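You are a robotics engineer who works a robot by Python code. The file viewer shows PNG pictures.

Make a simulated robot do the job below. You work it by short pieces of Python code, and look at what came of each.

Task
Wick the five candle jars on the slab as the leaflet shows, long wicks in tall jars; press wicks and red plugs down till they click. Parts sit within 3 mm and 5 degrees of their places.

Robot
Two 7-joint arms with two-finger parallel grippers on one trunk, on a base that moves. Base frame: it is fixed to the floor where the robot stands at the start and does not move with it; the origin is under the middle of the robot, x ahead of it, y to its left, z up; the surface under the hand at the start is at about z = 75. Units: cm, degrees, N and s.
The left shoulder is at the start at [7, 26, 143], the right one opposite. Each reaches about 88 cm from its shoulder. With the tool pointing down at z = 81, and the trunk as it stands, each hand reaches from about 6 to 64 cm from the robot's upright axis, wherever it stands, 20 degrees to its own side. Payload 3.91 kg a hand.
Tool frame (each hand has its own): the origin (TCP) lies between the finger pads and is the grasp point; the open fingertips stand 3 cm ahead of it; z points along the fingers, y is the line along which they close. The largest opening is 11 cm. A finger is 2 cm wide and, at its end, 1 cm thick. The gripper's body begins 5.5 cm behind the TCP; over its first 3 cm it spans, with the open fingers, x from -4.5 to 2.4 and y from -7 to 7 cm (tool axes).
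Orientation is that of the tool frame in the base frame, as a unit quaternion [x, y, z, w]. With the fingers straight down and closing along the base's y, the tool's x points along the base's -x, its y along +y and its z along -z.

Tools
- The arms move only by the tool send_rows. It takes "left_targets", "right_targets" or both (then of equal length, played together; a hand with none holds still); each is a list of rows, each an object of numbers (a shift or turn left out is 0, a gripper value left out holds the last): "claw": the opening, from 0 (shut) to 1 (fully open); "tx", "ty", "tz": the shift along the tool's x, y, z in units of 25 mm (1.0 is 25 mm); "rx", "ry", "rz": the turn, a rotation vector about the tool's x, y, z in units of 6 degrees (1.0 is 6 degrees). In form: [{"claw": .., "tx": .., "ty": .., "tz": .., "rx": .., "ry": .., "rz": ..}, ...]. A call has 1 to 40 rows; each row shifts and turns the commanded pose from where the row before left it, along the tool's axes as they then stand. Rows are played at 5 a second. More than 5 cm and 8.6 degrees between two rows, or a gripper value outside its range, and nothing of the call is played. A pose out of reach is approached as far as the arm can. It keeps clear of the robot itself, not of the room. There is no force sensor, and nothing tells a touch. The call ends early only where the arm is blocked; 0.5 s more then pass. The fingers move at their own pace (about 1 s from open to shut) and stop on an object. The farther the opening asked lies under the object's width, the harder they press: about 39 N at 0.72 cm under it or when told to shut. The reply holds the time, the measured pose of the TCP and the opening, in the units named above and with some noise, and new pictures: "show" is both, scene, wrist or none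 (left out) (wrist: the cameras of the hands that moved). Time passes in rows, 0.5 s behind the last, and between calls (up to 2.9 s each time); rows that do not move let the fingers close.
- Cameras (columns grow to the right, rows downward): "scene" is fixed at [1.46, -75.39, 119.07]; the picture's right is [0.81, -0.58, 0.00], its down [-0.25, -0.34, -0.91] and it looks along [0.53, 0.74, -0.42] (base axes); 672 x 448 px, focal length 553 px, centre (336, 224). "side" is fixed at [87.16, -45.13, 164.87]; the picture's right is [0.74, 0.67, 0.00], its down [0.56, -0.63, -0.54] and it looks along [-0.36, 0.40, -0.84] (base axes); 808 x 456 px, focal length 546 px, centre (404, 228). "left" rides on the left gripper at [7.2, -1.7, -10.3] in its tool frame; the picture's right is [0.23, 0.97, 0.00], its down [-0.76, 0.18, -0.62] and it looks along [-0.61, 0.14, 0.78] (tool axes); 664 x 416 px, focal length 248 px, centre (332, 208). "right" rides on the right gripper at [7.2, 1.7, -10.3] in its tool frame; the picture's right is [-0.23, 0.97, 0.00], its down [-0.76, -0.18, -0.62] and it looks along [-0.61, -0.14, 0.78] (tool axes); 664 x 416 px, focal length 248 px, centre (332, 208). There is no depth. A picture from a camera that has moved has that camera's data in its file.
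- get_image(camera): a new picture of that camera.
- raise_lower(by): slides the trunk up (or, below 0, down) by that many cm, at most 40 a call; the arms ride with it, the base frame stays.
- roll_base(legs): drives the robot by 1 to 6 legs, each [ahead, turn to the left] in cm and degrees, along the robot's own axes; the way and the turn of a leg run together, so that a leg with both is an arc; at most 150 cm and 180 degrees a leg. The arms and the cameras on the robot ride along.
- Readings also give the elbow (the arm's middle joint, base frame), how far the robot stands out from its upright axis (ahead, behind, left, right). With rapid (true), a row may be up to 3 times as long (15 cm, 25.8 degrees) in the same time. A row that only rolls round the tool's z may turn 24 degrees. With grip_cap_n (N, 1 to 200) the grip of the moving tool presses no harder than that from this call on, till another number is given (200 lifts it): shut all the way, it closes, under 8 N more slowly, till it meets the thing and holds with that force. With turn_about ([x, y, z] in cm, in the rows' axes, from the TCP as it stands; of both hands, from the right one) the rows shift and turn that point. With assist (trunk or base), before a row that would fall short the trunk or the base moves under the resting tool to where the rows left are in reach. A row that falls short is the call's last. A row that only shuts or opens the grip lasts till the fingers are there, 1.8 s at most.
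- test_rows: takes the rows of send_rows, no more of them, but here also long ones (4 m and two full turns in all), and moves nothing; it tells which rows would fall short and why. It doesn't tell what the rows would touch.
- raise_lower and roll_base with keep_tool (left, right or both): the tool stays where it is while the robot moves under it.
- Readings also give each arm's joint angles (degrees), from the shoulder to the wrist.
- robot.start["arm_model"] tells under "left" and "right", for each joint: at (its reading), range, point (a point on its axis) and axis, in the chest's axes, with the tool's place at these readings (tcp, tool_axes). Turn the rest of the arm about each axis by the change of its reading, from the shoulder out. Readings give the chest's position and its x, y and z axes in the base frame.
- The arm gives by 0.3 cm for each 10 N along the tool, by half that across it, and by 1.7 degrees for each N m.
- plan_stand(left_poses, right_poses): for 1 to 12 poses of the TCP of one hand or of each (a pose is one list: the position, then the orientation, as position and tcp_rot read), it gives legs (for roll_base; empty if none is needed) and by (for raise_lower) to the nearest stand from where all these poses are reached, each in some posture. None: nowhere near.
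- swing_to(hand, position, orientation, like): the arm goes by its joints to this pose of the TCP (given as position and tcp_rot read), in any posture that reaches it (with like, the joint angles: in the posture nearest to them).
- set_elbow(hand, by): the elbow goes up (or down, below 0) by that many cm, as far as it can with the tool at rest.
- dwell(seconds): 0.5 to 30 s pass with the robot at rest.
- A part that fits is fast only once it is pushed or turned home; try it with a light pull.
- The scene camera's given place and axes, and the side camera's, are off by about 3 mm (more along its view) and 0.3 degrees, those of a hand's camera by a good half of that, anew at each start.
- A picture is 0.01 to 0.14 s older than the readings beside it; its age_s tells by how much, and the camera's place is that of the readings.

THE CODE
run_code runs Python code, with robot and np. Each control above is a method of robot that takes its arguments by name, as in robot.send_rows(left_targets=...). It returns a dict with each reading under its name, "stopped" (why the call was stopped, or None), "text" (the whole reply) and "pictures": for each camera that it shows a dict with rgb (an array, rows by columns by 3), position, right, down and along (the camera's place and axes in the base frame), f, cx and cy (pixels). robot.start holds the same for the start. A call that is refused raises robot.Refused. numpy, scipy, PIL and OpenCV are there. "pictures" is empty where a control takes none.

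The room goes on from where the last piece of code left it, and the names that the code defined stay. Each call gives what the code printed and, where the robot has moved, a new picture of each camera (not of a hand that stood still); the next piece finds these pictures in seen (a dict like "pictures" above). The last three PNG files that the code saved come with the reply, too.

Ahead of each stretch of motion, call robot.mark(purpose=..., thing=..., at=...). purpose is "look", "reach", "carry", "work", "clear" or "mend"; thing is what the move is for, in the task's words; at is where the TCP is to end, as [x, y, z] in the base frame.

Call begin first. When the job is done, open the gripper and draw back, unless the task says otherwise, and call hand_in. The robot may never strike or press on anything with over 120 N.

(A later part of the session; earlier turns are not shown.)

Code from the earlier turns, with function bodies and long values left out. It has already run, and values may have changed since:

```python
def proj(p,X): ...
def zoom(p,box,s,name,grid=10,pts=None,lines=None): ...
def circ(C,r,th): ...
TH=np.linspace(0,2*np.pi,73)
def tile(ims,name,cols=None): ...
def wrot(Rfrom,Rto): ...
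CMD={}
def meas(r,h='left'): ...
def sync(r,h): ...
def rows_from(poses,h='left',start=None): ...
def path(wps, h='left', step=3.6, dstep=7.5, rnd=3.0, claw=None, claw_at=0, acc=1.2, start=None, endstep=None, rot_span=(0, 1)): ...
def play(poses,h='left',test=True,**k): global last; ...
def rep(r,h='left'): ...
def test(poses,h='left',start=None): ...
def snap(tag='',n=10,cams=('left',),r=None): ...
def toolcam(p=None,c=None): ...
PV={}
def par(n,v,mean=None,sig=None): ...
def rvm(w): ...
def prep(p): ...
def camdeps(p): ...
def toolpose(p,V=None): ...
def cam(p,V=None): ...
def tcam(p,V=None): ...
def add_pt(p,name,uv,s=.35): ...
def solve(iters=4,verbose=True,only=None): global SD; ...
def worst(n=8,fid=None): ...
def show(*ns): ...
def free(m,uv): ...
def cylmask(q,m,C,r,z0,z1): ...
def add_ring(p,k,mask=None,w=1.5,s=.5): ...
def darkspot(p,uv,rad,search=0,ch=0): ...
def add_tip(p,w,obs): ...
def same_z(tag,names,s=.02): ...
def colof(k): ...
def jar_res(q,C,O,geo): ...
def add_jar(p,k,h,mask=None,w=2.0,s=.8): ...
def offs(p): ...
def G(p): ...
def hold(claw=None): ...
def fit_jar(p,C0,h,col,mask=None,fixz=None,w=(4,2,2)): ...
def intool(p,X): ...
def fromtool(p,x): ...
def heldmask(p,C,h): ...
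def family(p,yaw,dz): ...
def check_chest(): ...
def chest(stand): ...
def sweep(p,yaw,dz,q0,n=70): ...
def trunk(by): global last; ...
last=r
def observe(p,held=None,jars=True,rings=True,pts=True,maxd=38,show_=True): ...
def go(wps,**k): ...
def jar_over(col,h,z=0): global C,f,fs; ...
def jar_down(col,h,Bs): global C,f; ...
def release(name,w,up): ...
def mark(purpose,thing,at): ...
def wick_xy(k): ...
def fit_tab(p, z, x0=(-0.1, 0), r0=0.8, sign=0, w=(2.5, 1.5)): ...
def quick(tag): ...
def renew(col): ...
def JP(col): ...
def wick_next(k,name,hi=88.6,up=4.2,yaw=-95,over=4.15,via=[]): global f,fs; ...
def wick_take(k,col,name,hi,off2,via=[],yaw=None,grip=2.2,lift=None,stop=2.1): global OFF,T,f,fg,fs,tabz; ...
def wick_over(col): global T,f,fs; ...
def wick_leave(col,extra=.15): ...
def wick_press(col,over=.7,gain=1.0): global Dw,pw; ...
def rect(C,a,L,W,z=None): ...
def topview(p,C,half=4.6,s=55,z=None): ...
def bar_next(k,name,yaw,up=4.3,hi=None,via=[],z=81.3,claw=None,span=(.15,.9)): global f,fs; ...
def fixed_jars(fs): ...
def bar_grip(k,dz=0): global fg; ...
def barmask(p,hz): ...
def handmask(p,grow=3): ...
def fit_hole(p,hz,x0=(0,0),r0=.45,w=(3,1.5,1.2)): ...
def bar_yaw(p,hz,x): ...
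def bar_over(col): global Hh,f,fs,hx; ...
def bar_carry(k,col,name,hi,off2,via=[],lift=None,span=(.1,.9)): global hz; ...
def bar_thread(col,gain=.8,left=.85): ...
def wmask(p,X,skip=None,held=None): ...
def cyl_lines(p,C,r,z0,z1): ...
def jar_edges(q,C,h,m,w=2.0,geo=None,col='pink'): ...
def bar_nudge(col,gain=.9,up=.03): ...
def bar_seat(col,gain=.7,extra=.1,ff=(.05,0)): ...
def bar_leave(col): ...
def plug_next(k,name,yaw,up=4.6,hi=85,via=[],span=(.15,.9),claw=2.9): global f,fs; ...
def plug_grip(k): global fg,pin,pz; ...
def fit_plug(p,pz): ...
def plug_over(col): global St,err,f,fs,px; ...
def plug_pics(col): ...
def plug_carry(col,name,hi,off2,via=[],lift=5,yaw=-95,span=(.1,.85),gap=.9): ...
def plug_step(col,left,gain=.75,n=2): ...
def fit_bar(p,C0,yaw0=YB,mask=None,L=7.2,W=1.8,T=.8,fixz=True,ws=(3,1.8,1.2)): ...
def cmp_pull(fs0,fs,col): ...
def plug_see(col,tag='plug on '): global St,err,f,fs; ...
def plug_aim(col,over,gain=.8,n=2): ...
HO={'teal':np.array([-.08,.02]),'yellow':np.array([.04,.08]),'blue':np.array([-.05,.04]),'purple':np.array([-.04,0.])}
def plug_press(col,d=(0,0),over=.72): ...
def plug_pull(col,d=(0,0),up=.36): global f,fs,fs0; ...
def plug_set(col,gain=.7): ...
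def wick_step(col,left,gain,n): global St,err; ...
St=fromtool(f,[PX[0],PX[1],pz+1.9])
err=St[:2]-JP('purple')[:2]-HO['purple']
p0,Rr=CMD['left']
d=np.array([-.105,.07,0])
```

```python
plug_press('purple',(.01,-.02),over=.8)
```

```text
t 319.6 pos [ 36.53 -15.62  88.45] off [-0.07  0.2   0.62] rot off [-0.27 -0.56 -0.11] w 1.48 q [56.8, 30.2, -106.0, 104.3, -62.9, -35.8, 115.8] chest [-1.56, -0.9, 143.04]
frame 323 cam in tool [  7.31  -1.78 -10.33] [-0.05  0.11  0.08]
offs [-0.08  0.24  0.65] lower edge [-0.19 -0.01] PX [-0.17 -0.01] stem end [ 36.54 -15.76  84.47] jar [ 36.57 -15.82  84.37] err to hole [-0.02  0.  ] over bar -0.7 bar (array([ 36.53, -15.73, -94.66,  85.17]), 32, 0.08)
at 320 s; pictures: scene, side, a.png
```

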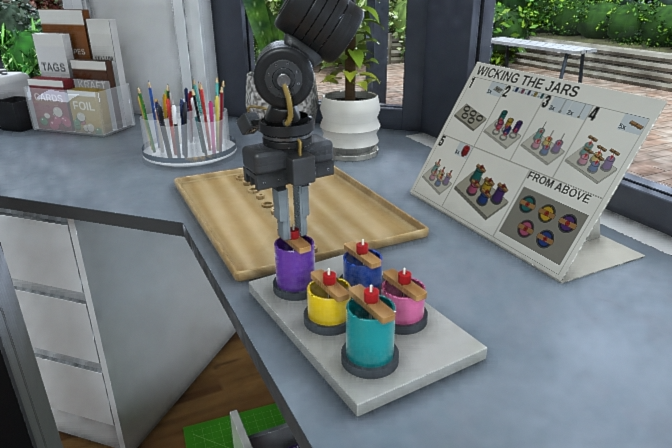

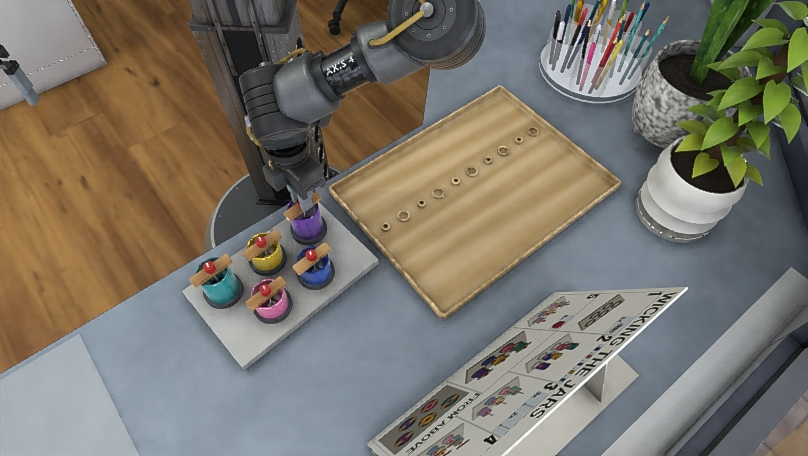

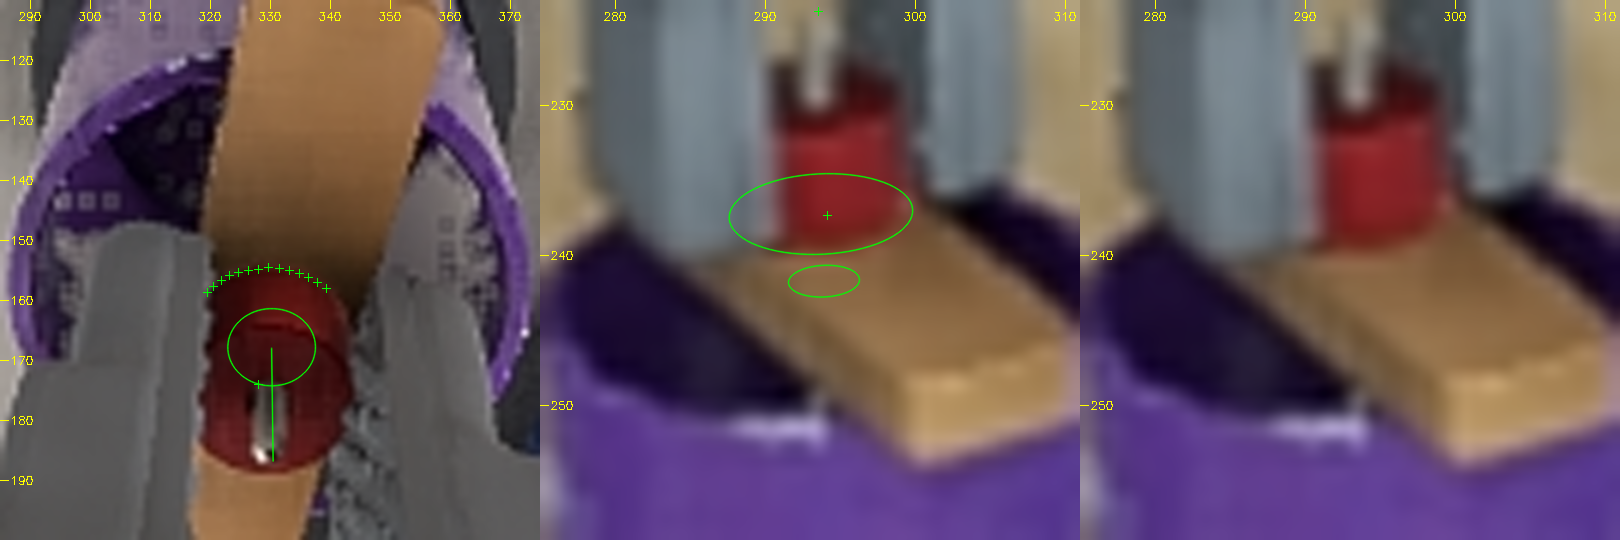

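```python
plug_pull('purple',(.02,-.03),up=.36)
```

```text
t 320.6 pos [ 36.44 -15.67  88.77] off [-0.18  0.18 -0.21] rot off [-0.01 -0.16 -0.11] w 1.48 q [58.0, 30.1, -107.1, 105.6, -63.0, -35.2, 117.4] chest [-1.34, -1.11, 143.02]
frame 326 cam in tool [  7.26  -1.85 -10.39] [-0.14 -0.    0.1 ]
offs [-0.19  0.28 -0.16] lower edge [-0.19  0.  ] PX [-0.17 -0.01] stem end [ 36.42 -15.73  84.82] jar [ 36.57 -15.82  84.36] err to hole [-0.14  0.03] over bar -0.35 bar (array([ 36.44, -15.81, -94.31,  85.17]), 27, 0.25)
bar, free height: before (array([ 36.53, -15.73, -94.66,  85.17]), 32, 0.1) after (array([ 36.42, -15.72, -94.69,  85.48]), 32, 0.2)
at 321 s; pictures: scene, left, side, a.png, b.png
```

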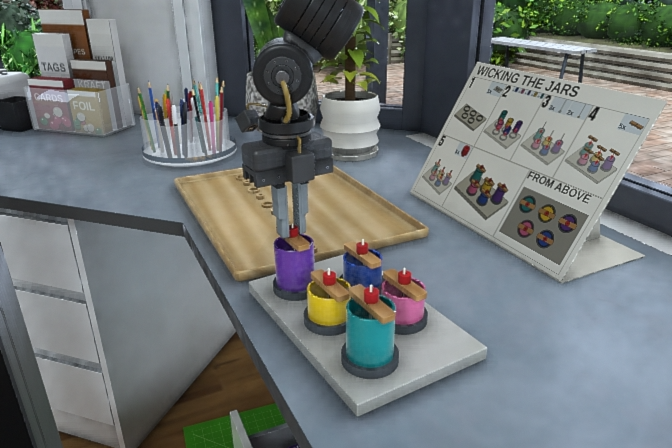

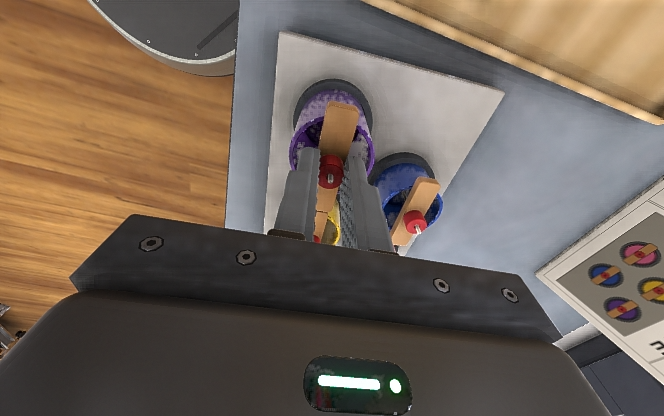

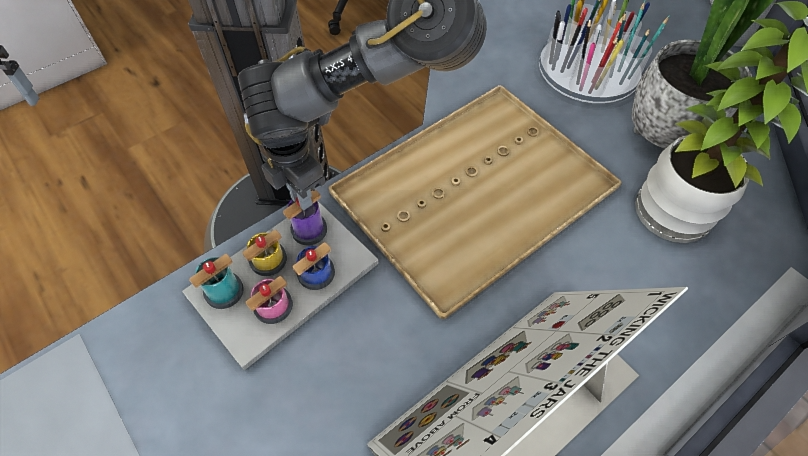

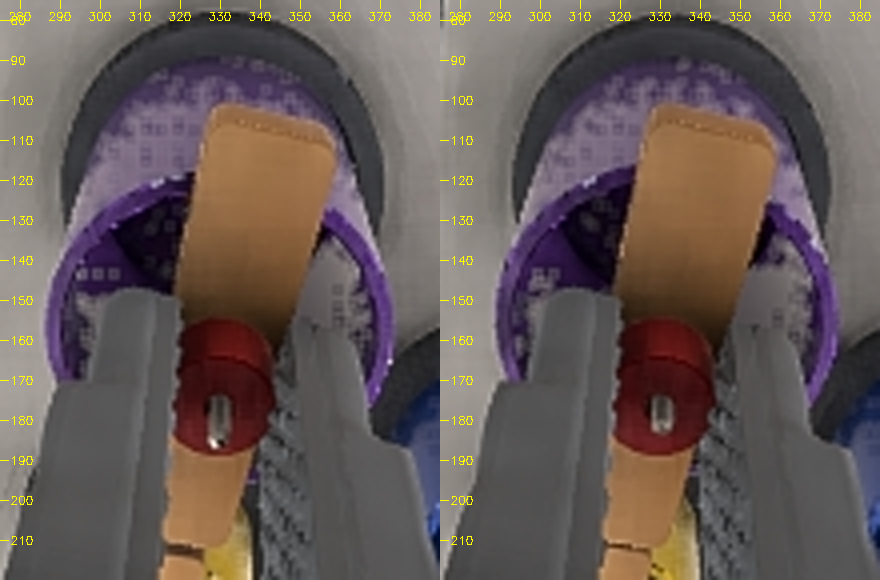

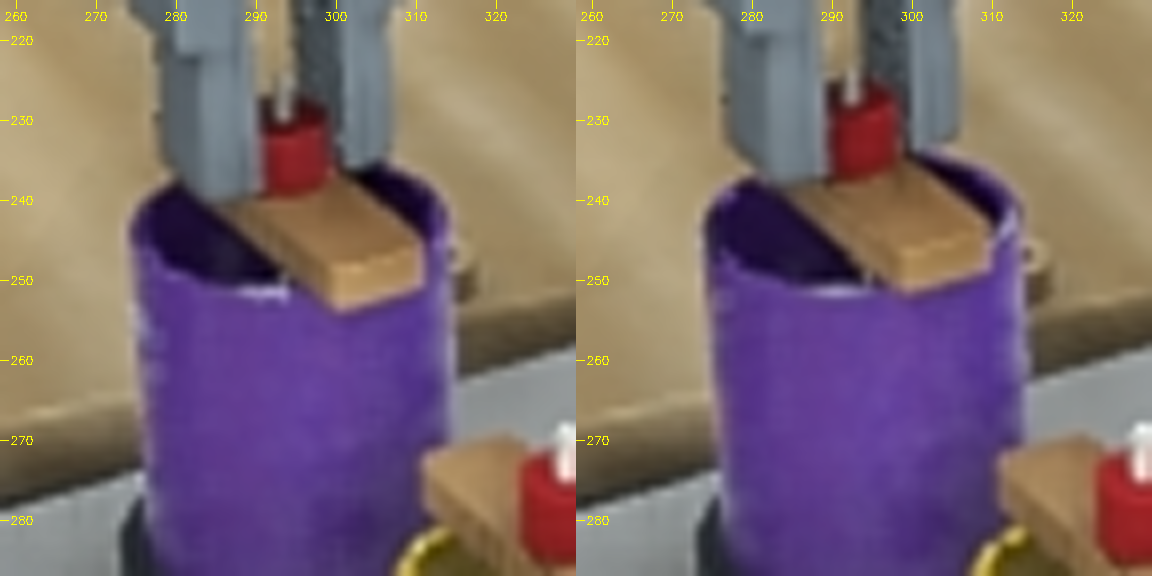

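```python
plug_set('purple',gain=.6)
```

```text
t 321.2 pos [ 36.46 -15.52  88.55] off [-0.25  0.38 -0.02] rot off [-0.01 -0.16 -0.19] w 1.48 q [57.7, 30.0, -107.1, 104.7, -62.4, -35.0, 116.5] chest [-1.33, -1.14, 143.03]
frame 329 cam in tool [  7.16  -1.64 -10.24] [-0.08  0.07  0.06]
offs [-0.21  0.28 -0.04] lower edge [-0.18  0.  ] PX [-0.17 -0.01] stem end [ 36.5  -15.79  84.52] jar [ 36.57 -15.82  84.36] err to hole [-0.06 -0.03] over bar -0.65 bar (array([ 36.5 , -15.8 , -94.66,  85.16]), 32, 0.13)
at 321 s; pictures: scene, left, side, a.png
```

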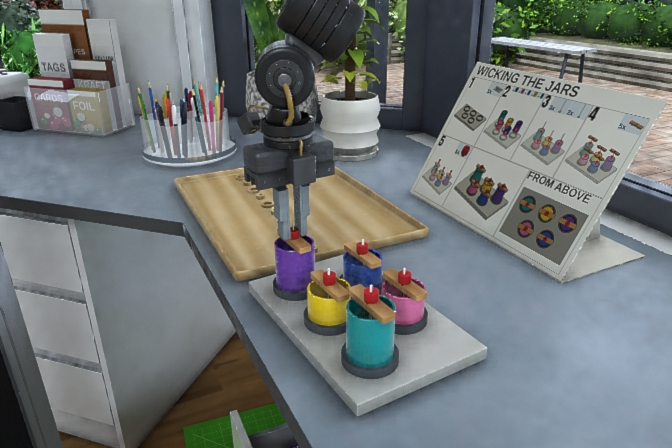

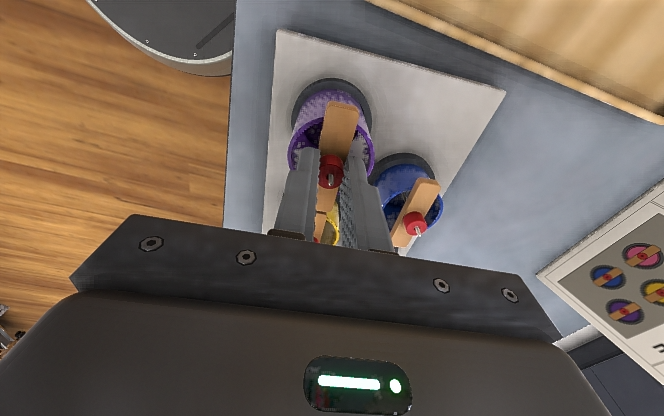

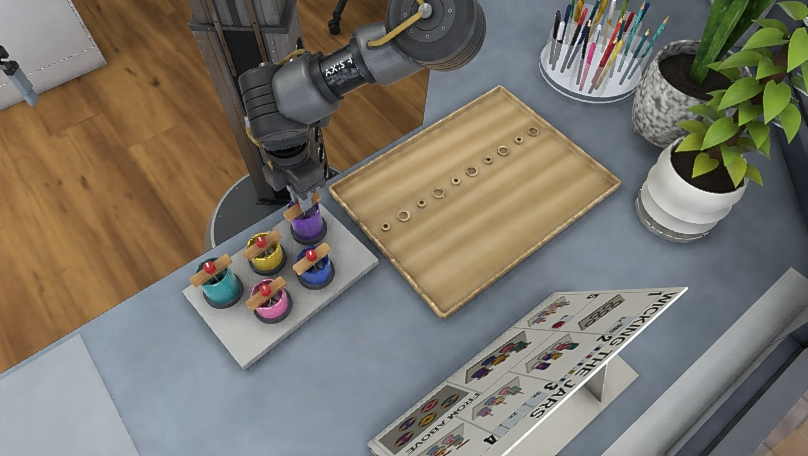

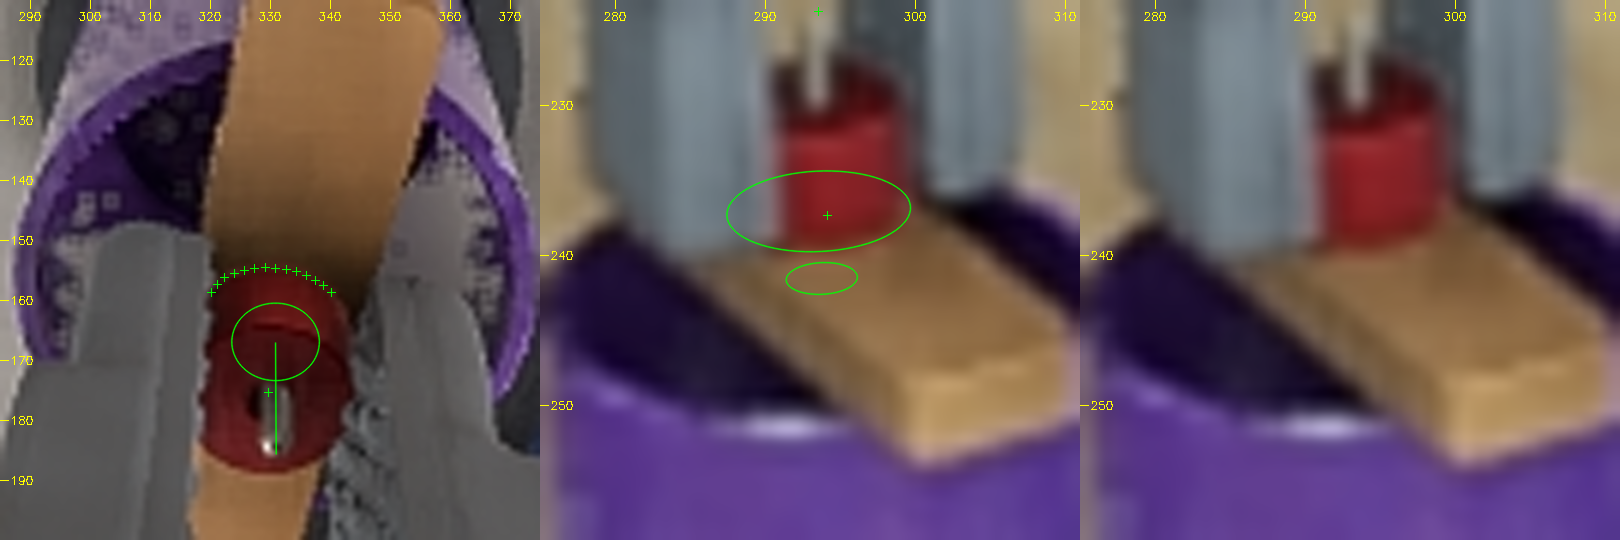

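```python
p0,Rr=CMD['left']
tgt=np.array([38.5,-16.5,105.0])
P=go([p0+[0,0,5.0],tgt],rnd=2.0,claw=11.0,claw_at=.35,acc=1.0)
print([(np.round(a[0],1),a[2]) for a in P])
t=test(P);print(t)
assert 'every' in t
robot.mark(purpose='clear',thing='red plug on the purple jar',at=[float(a) for a in tgt])
r=play(hold(2.35))
r=play(P)
fs=snap('final',cams=('left','scene','side'));f=fs['left']
```

```text
[(array([ 36.7, -15.9,  89.4]), None), (array([ 36.7, -15.9,  91.2]), None), (array([ 36.8, -15.9,  93.7]), None), (array([ 37.2, -16.1,  96.8]), 11.0), (array([ 37.7, -16.2,  99.9]), 11.0), (array([ 38.1, -16.4, 102.4]), 11.0), (array([ 38.4, -16.5, 104.1]), 11.0), (array([ 38.5, -16.5, 105. ]), 11.0), (array([ 38.5, -16.5, 105. ]), None)]
every row is in reach
t 321.9 pos [ 36.44 -15.55  88.54] off [-0.27  0.35 -0.03] rot off [-0.01 -0.32 -0.19] w 2.38 q [57.7, 29.9, -107.1, 104.7, -62.5, -35.1, 116.6] chest [-1.31, -1.15, 143.03]
t 324.6 pos [ 38.45 -16.32 104.97] off [-0.05  0.18 -0.03] rot off [-0.08 -0.08 -0.11] w 11.0 q [86.1, 31.2, -114.6, 128.5, -70.0, -19.1, 141.2] chest [-1.29, -1.06, 142.87]
frame 332 cam in tool [  7.14  -1.73 -10.37] [ 0.    0.14 -0.11]
at 325 s; pictures: scene, left, side
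```

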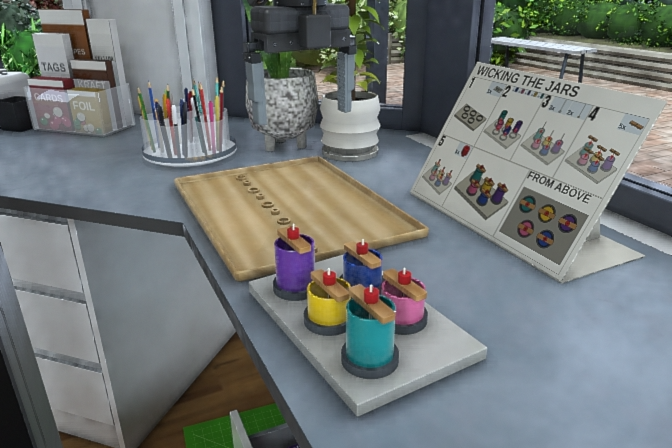

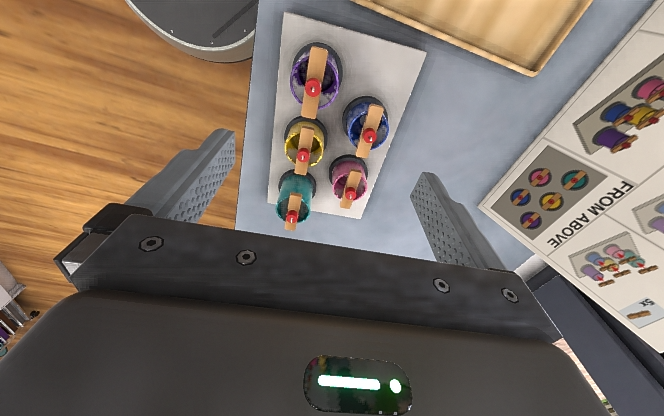

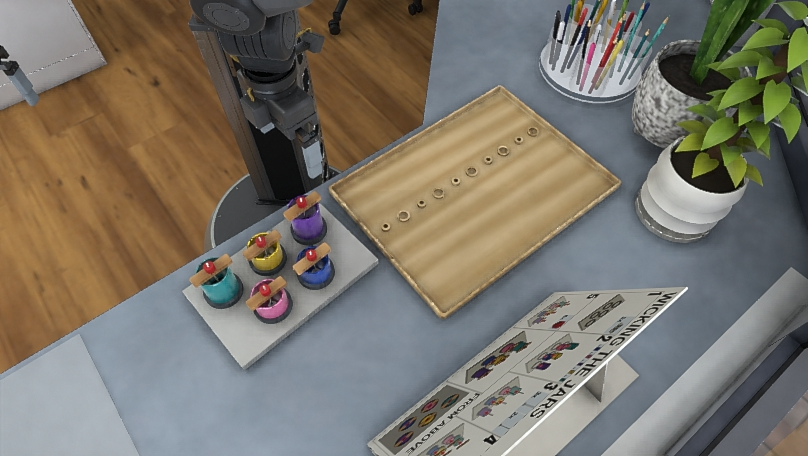

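```python
prep(f);observe(f)
cols=['purple','yellow','teal','blue','pink']
for c in cols:
    S=JP(c)
    out=[]
    for k in ['left','side','scene']:
        try:
            p=fs[k]
            if 'f32' not in p: prep(p)
            x,n,e=fit_bar(p,S+[0,0,.8],fixz=True);out.append((k,np.round(x[:2]-S[:2],2),round(x[2],1),n,e))
        except Exception as ex: out.append((k,str(ex)[:30]))
    ring=PV.get('R'+c)
    print(c,'jar',S,'jar-ring',None if ring is None else np.round(S[:2]-ring[:2],2),out)
def ov(g,c):
    S=JP(c);return [proj(g,circ(S+[0,0,2.0],.85,TH)),proj(g,circ(S+[0,0,.8],.85,TH))]
g=cam(fs['scene']);zoom(g,(260,215,440,385),6,'a.png',lines=sum([ov(g,c) for c in cols],[]),pts=[proj(g,JP(c)+[0,0,2.88]) for c in cols])
g=cam(f);a=zoom(g,(265,25,405,235),5,None)
b=zoom(g,(480,135,620,275),7.5,None)
tile([a,b],'b.png')
g=cam(fs['side']);zoom(g,(175,180,385,375),5,'c.png')
```

```text
cost 3305.7 step 0.002
{'Rpurple': 9, 'Syellow+': 65, 'Spurple+': 66, 'Sblue+': 58}
[(0.8, (332, 'Spurple+')), (0.7, (332, 'Sblue+')), (0.4, (332, 'Syellow+')), (0.4, (332, 'Rpurple'))]
frame corr [ 0.04  0.03 -0.11  0.04 -0.04  0.03] offs (array([-0.02,  0.17, -0.1 ]), array([-0.02, -0.14, -0.01]))
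purple jar [ 36.57 -15.82  84.36] jar-ring [-0.07 -0.  ] [('left', array([-0.07,  0.03]), np.float64(-94.8), 62, 0.18), ('side', array([-0.06, -0.  ]), np.float64(-95.1), 59, 0.08), ('scene', array([-0.05,  0.07]), np.float64(-93.9), 60, 0.19)]
yellow jar [ 35.86 -25.23  81.85] jar-ring [0.05 0.05] [('left', array([ 0.03, -0.05]), np.float64(-94.8), 61, 0.13), ('side', array([0.03, 0.01]), np.float64(-94.8), 55, 0.2), ('scene', array([ 0.06, -0.  ]), np.float64(-94.7), 58, 0.18)]
teal jar [ 34.99 -34.79  84.31] jar-ring [ 0.   -0.05] [('left', array([0.03, 0.09]), np.float64(-95.4), 61, 0.18), ('side', array([-0.01,  0.08]), np.float64(-95.5), 59, 0.17), ('scene', array([0.1 , 0.17]), np.float64(-95.3), 56, 0.21)]
blue jar [ 44.48 -21.29  81.83] jar-ring [ 0.08 -0.03] [('left', array([-0.05,  0.08]), np.float64(-94.2), 58, 0.2), ('side', array([-0.09,  0.09]), np.float64(-94.4), 61, 0.18), ('scene', array([-0.01,  0.14]), np.float64(-94.0), 56, 0.17)]
pink jar [ 43.62 -30.76  81.85] jar-ring [ 0.05 -0.04] [('left', array([ 0.06, -0.09]), np.float64(-95.0), 58, 0.23), ('side', array([ 0.05, -0.09]), np.float64(-94.4), 53, 0.14), ('scene', array([ 0.08, -0.07]), np.float64(-94.3), 57, 0.15)]
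at 325 s; pictures: a.png, c.png
```

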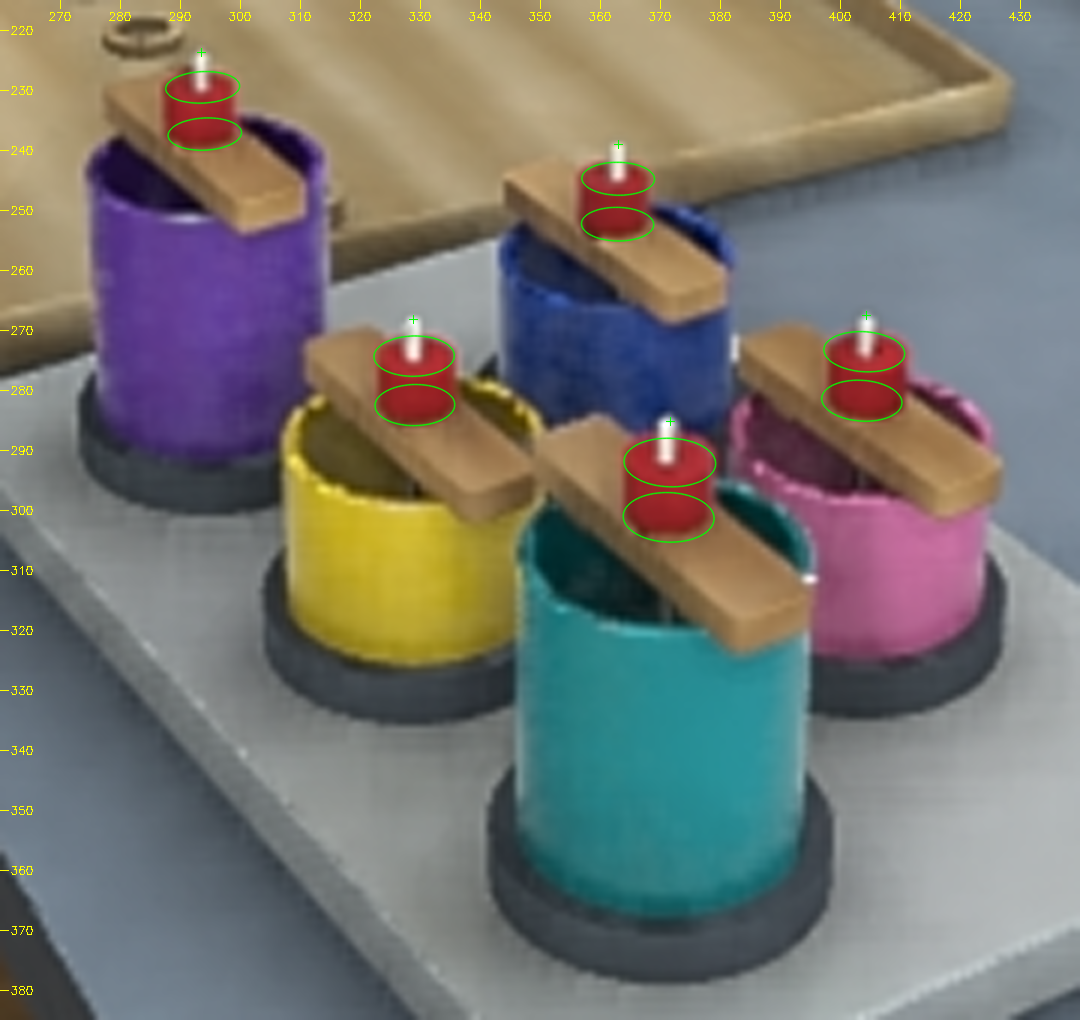

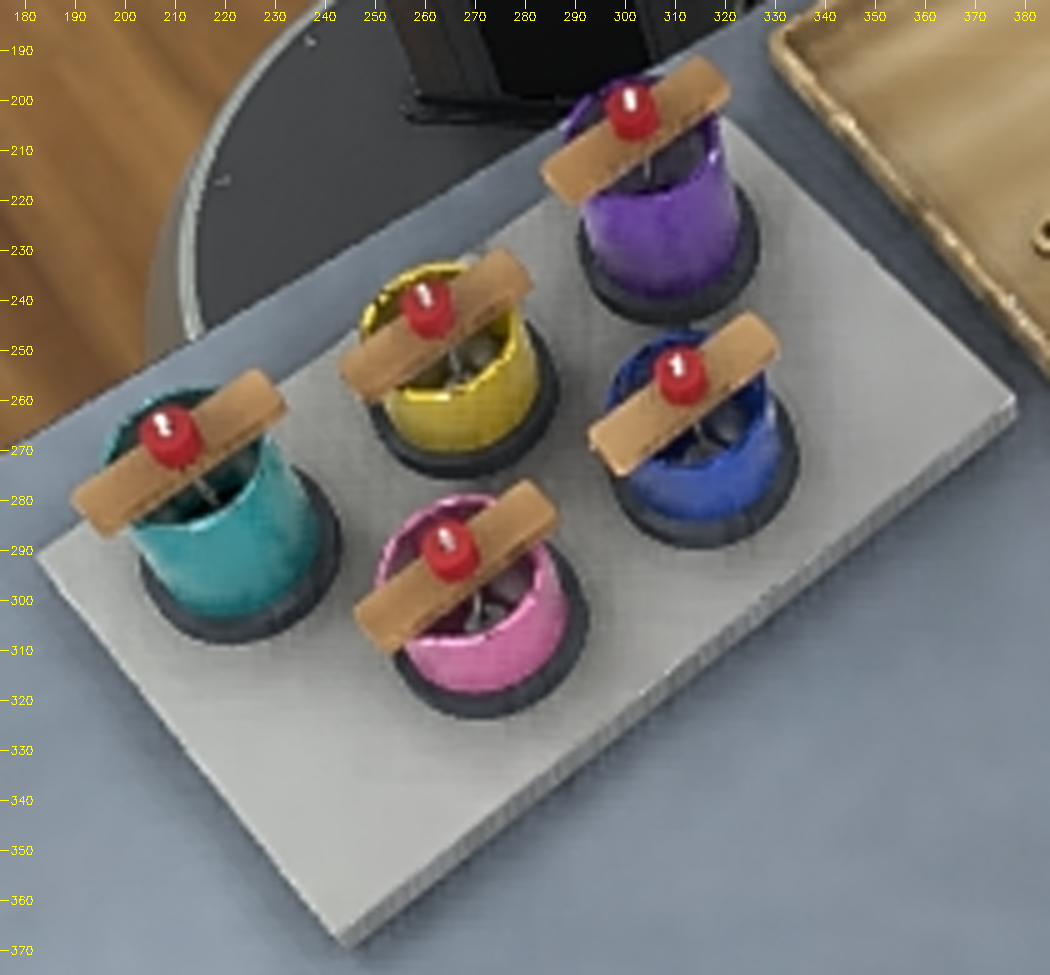

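```python
g=cam(f);zoom(g,(475,130,664,300),5,'a.png')
g=cam(fs['scene']);zoom(g,(405,55,665,285),4,'b.png')
print(last['left_gripper_width'],last.get('right_gripper_width'))
```

```text
11.0 11.02
at 325 s; pictures: a.png, b.png
```

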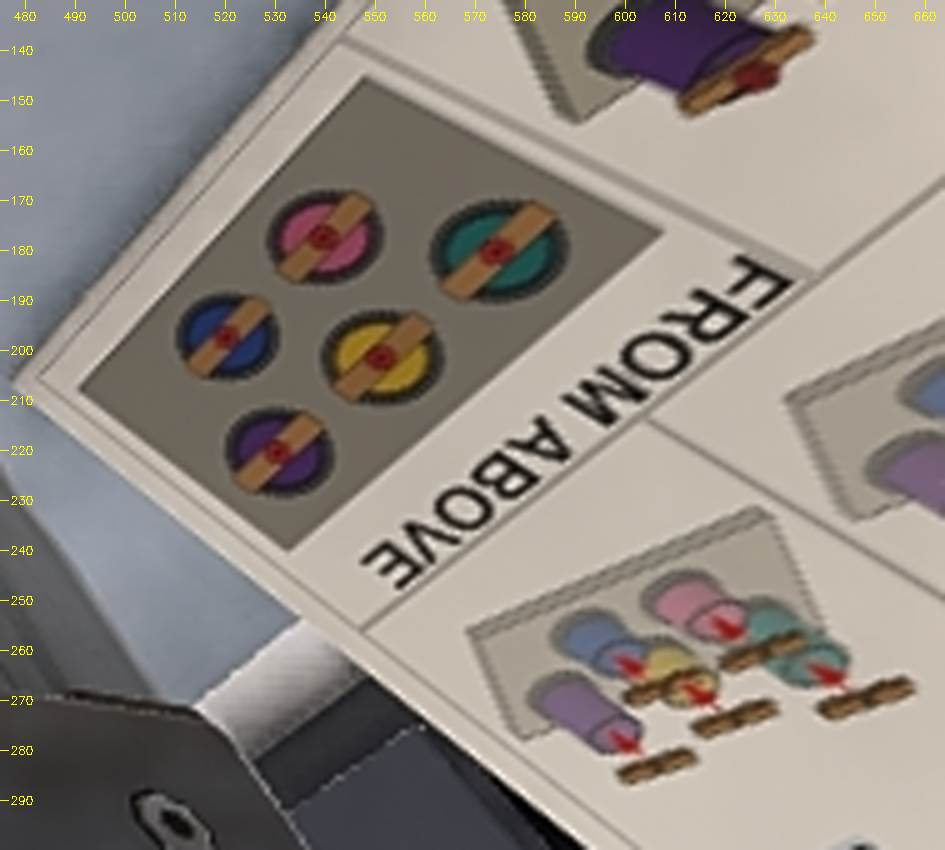

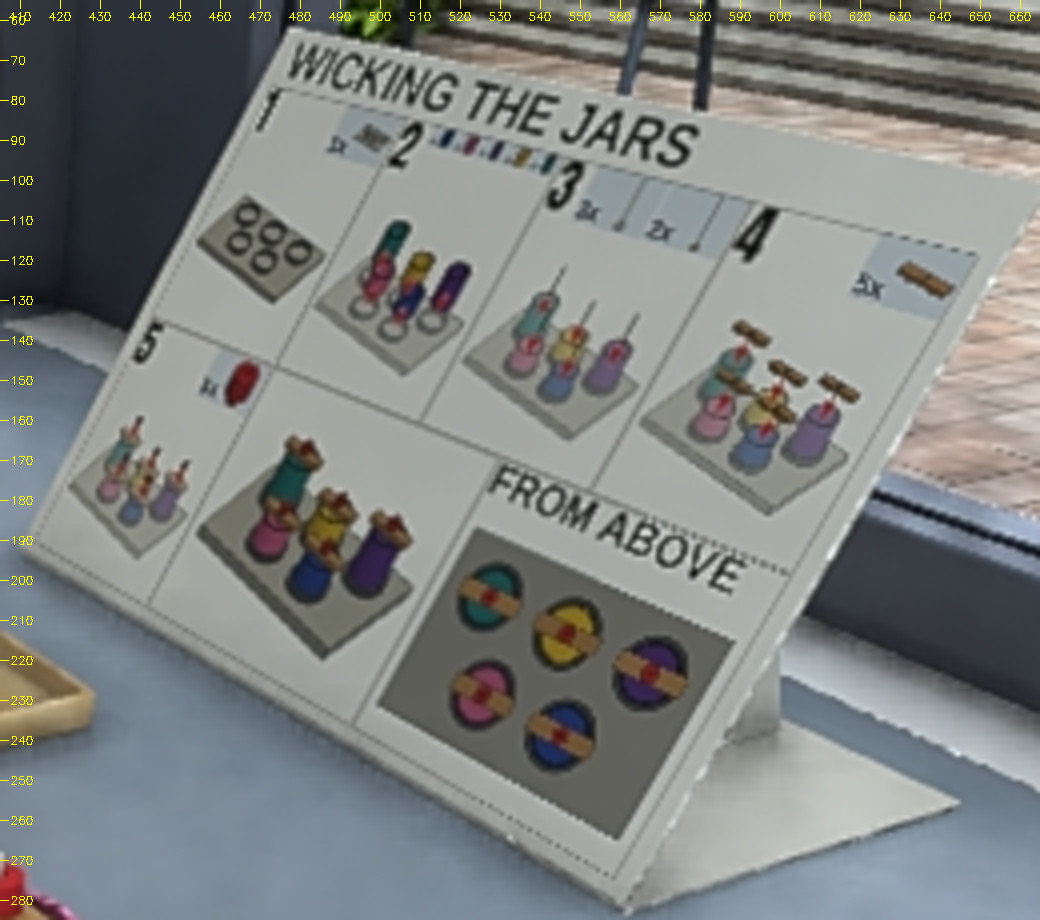

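Request:
hand_in()

```text
Handed in.
```

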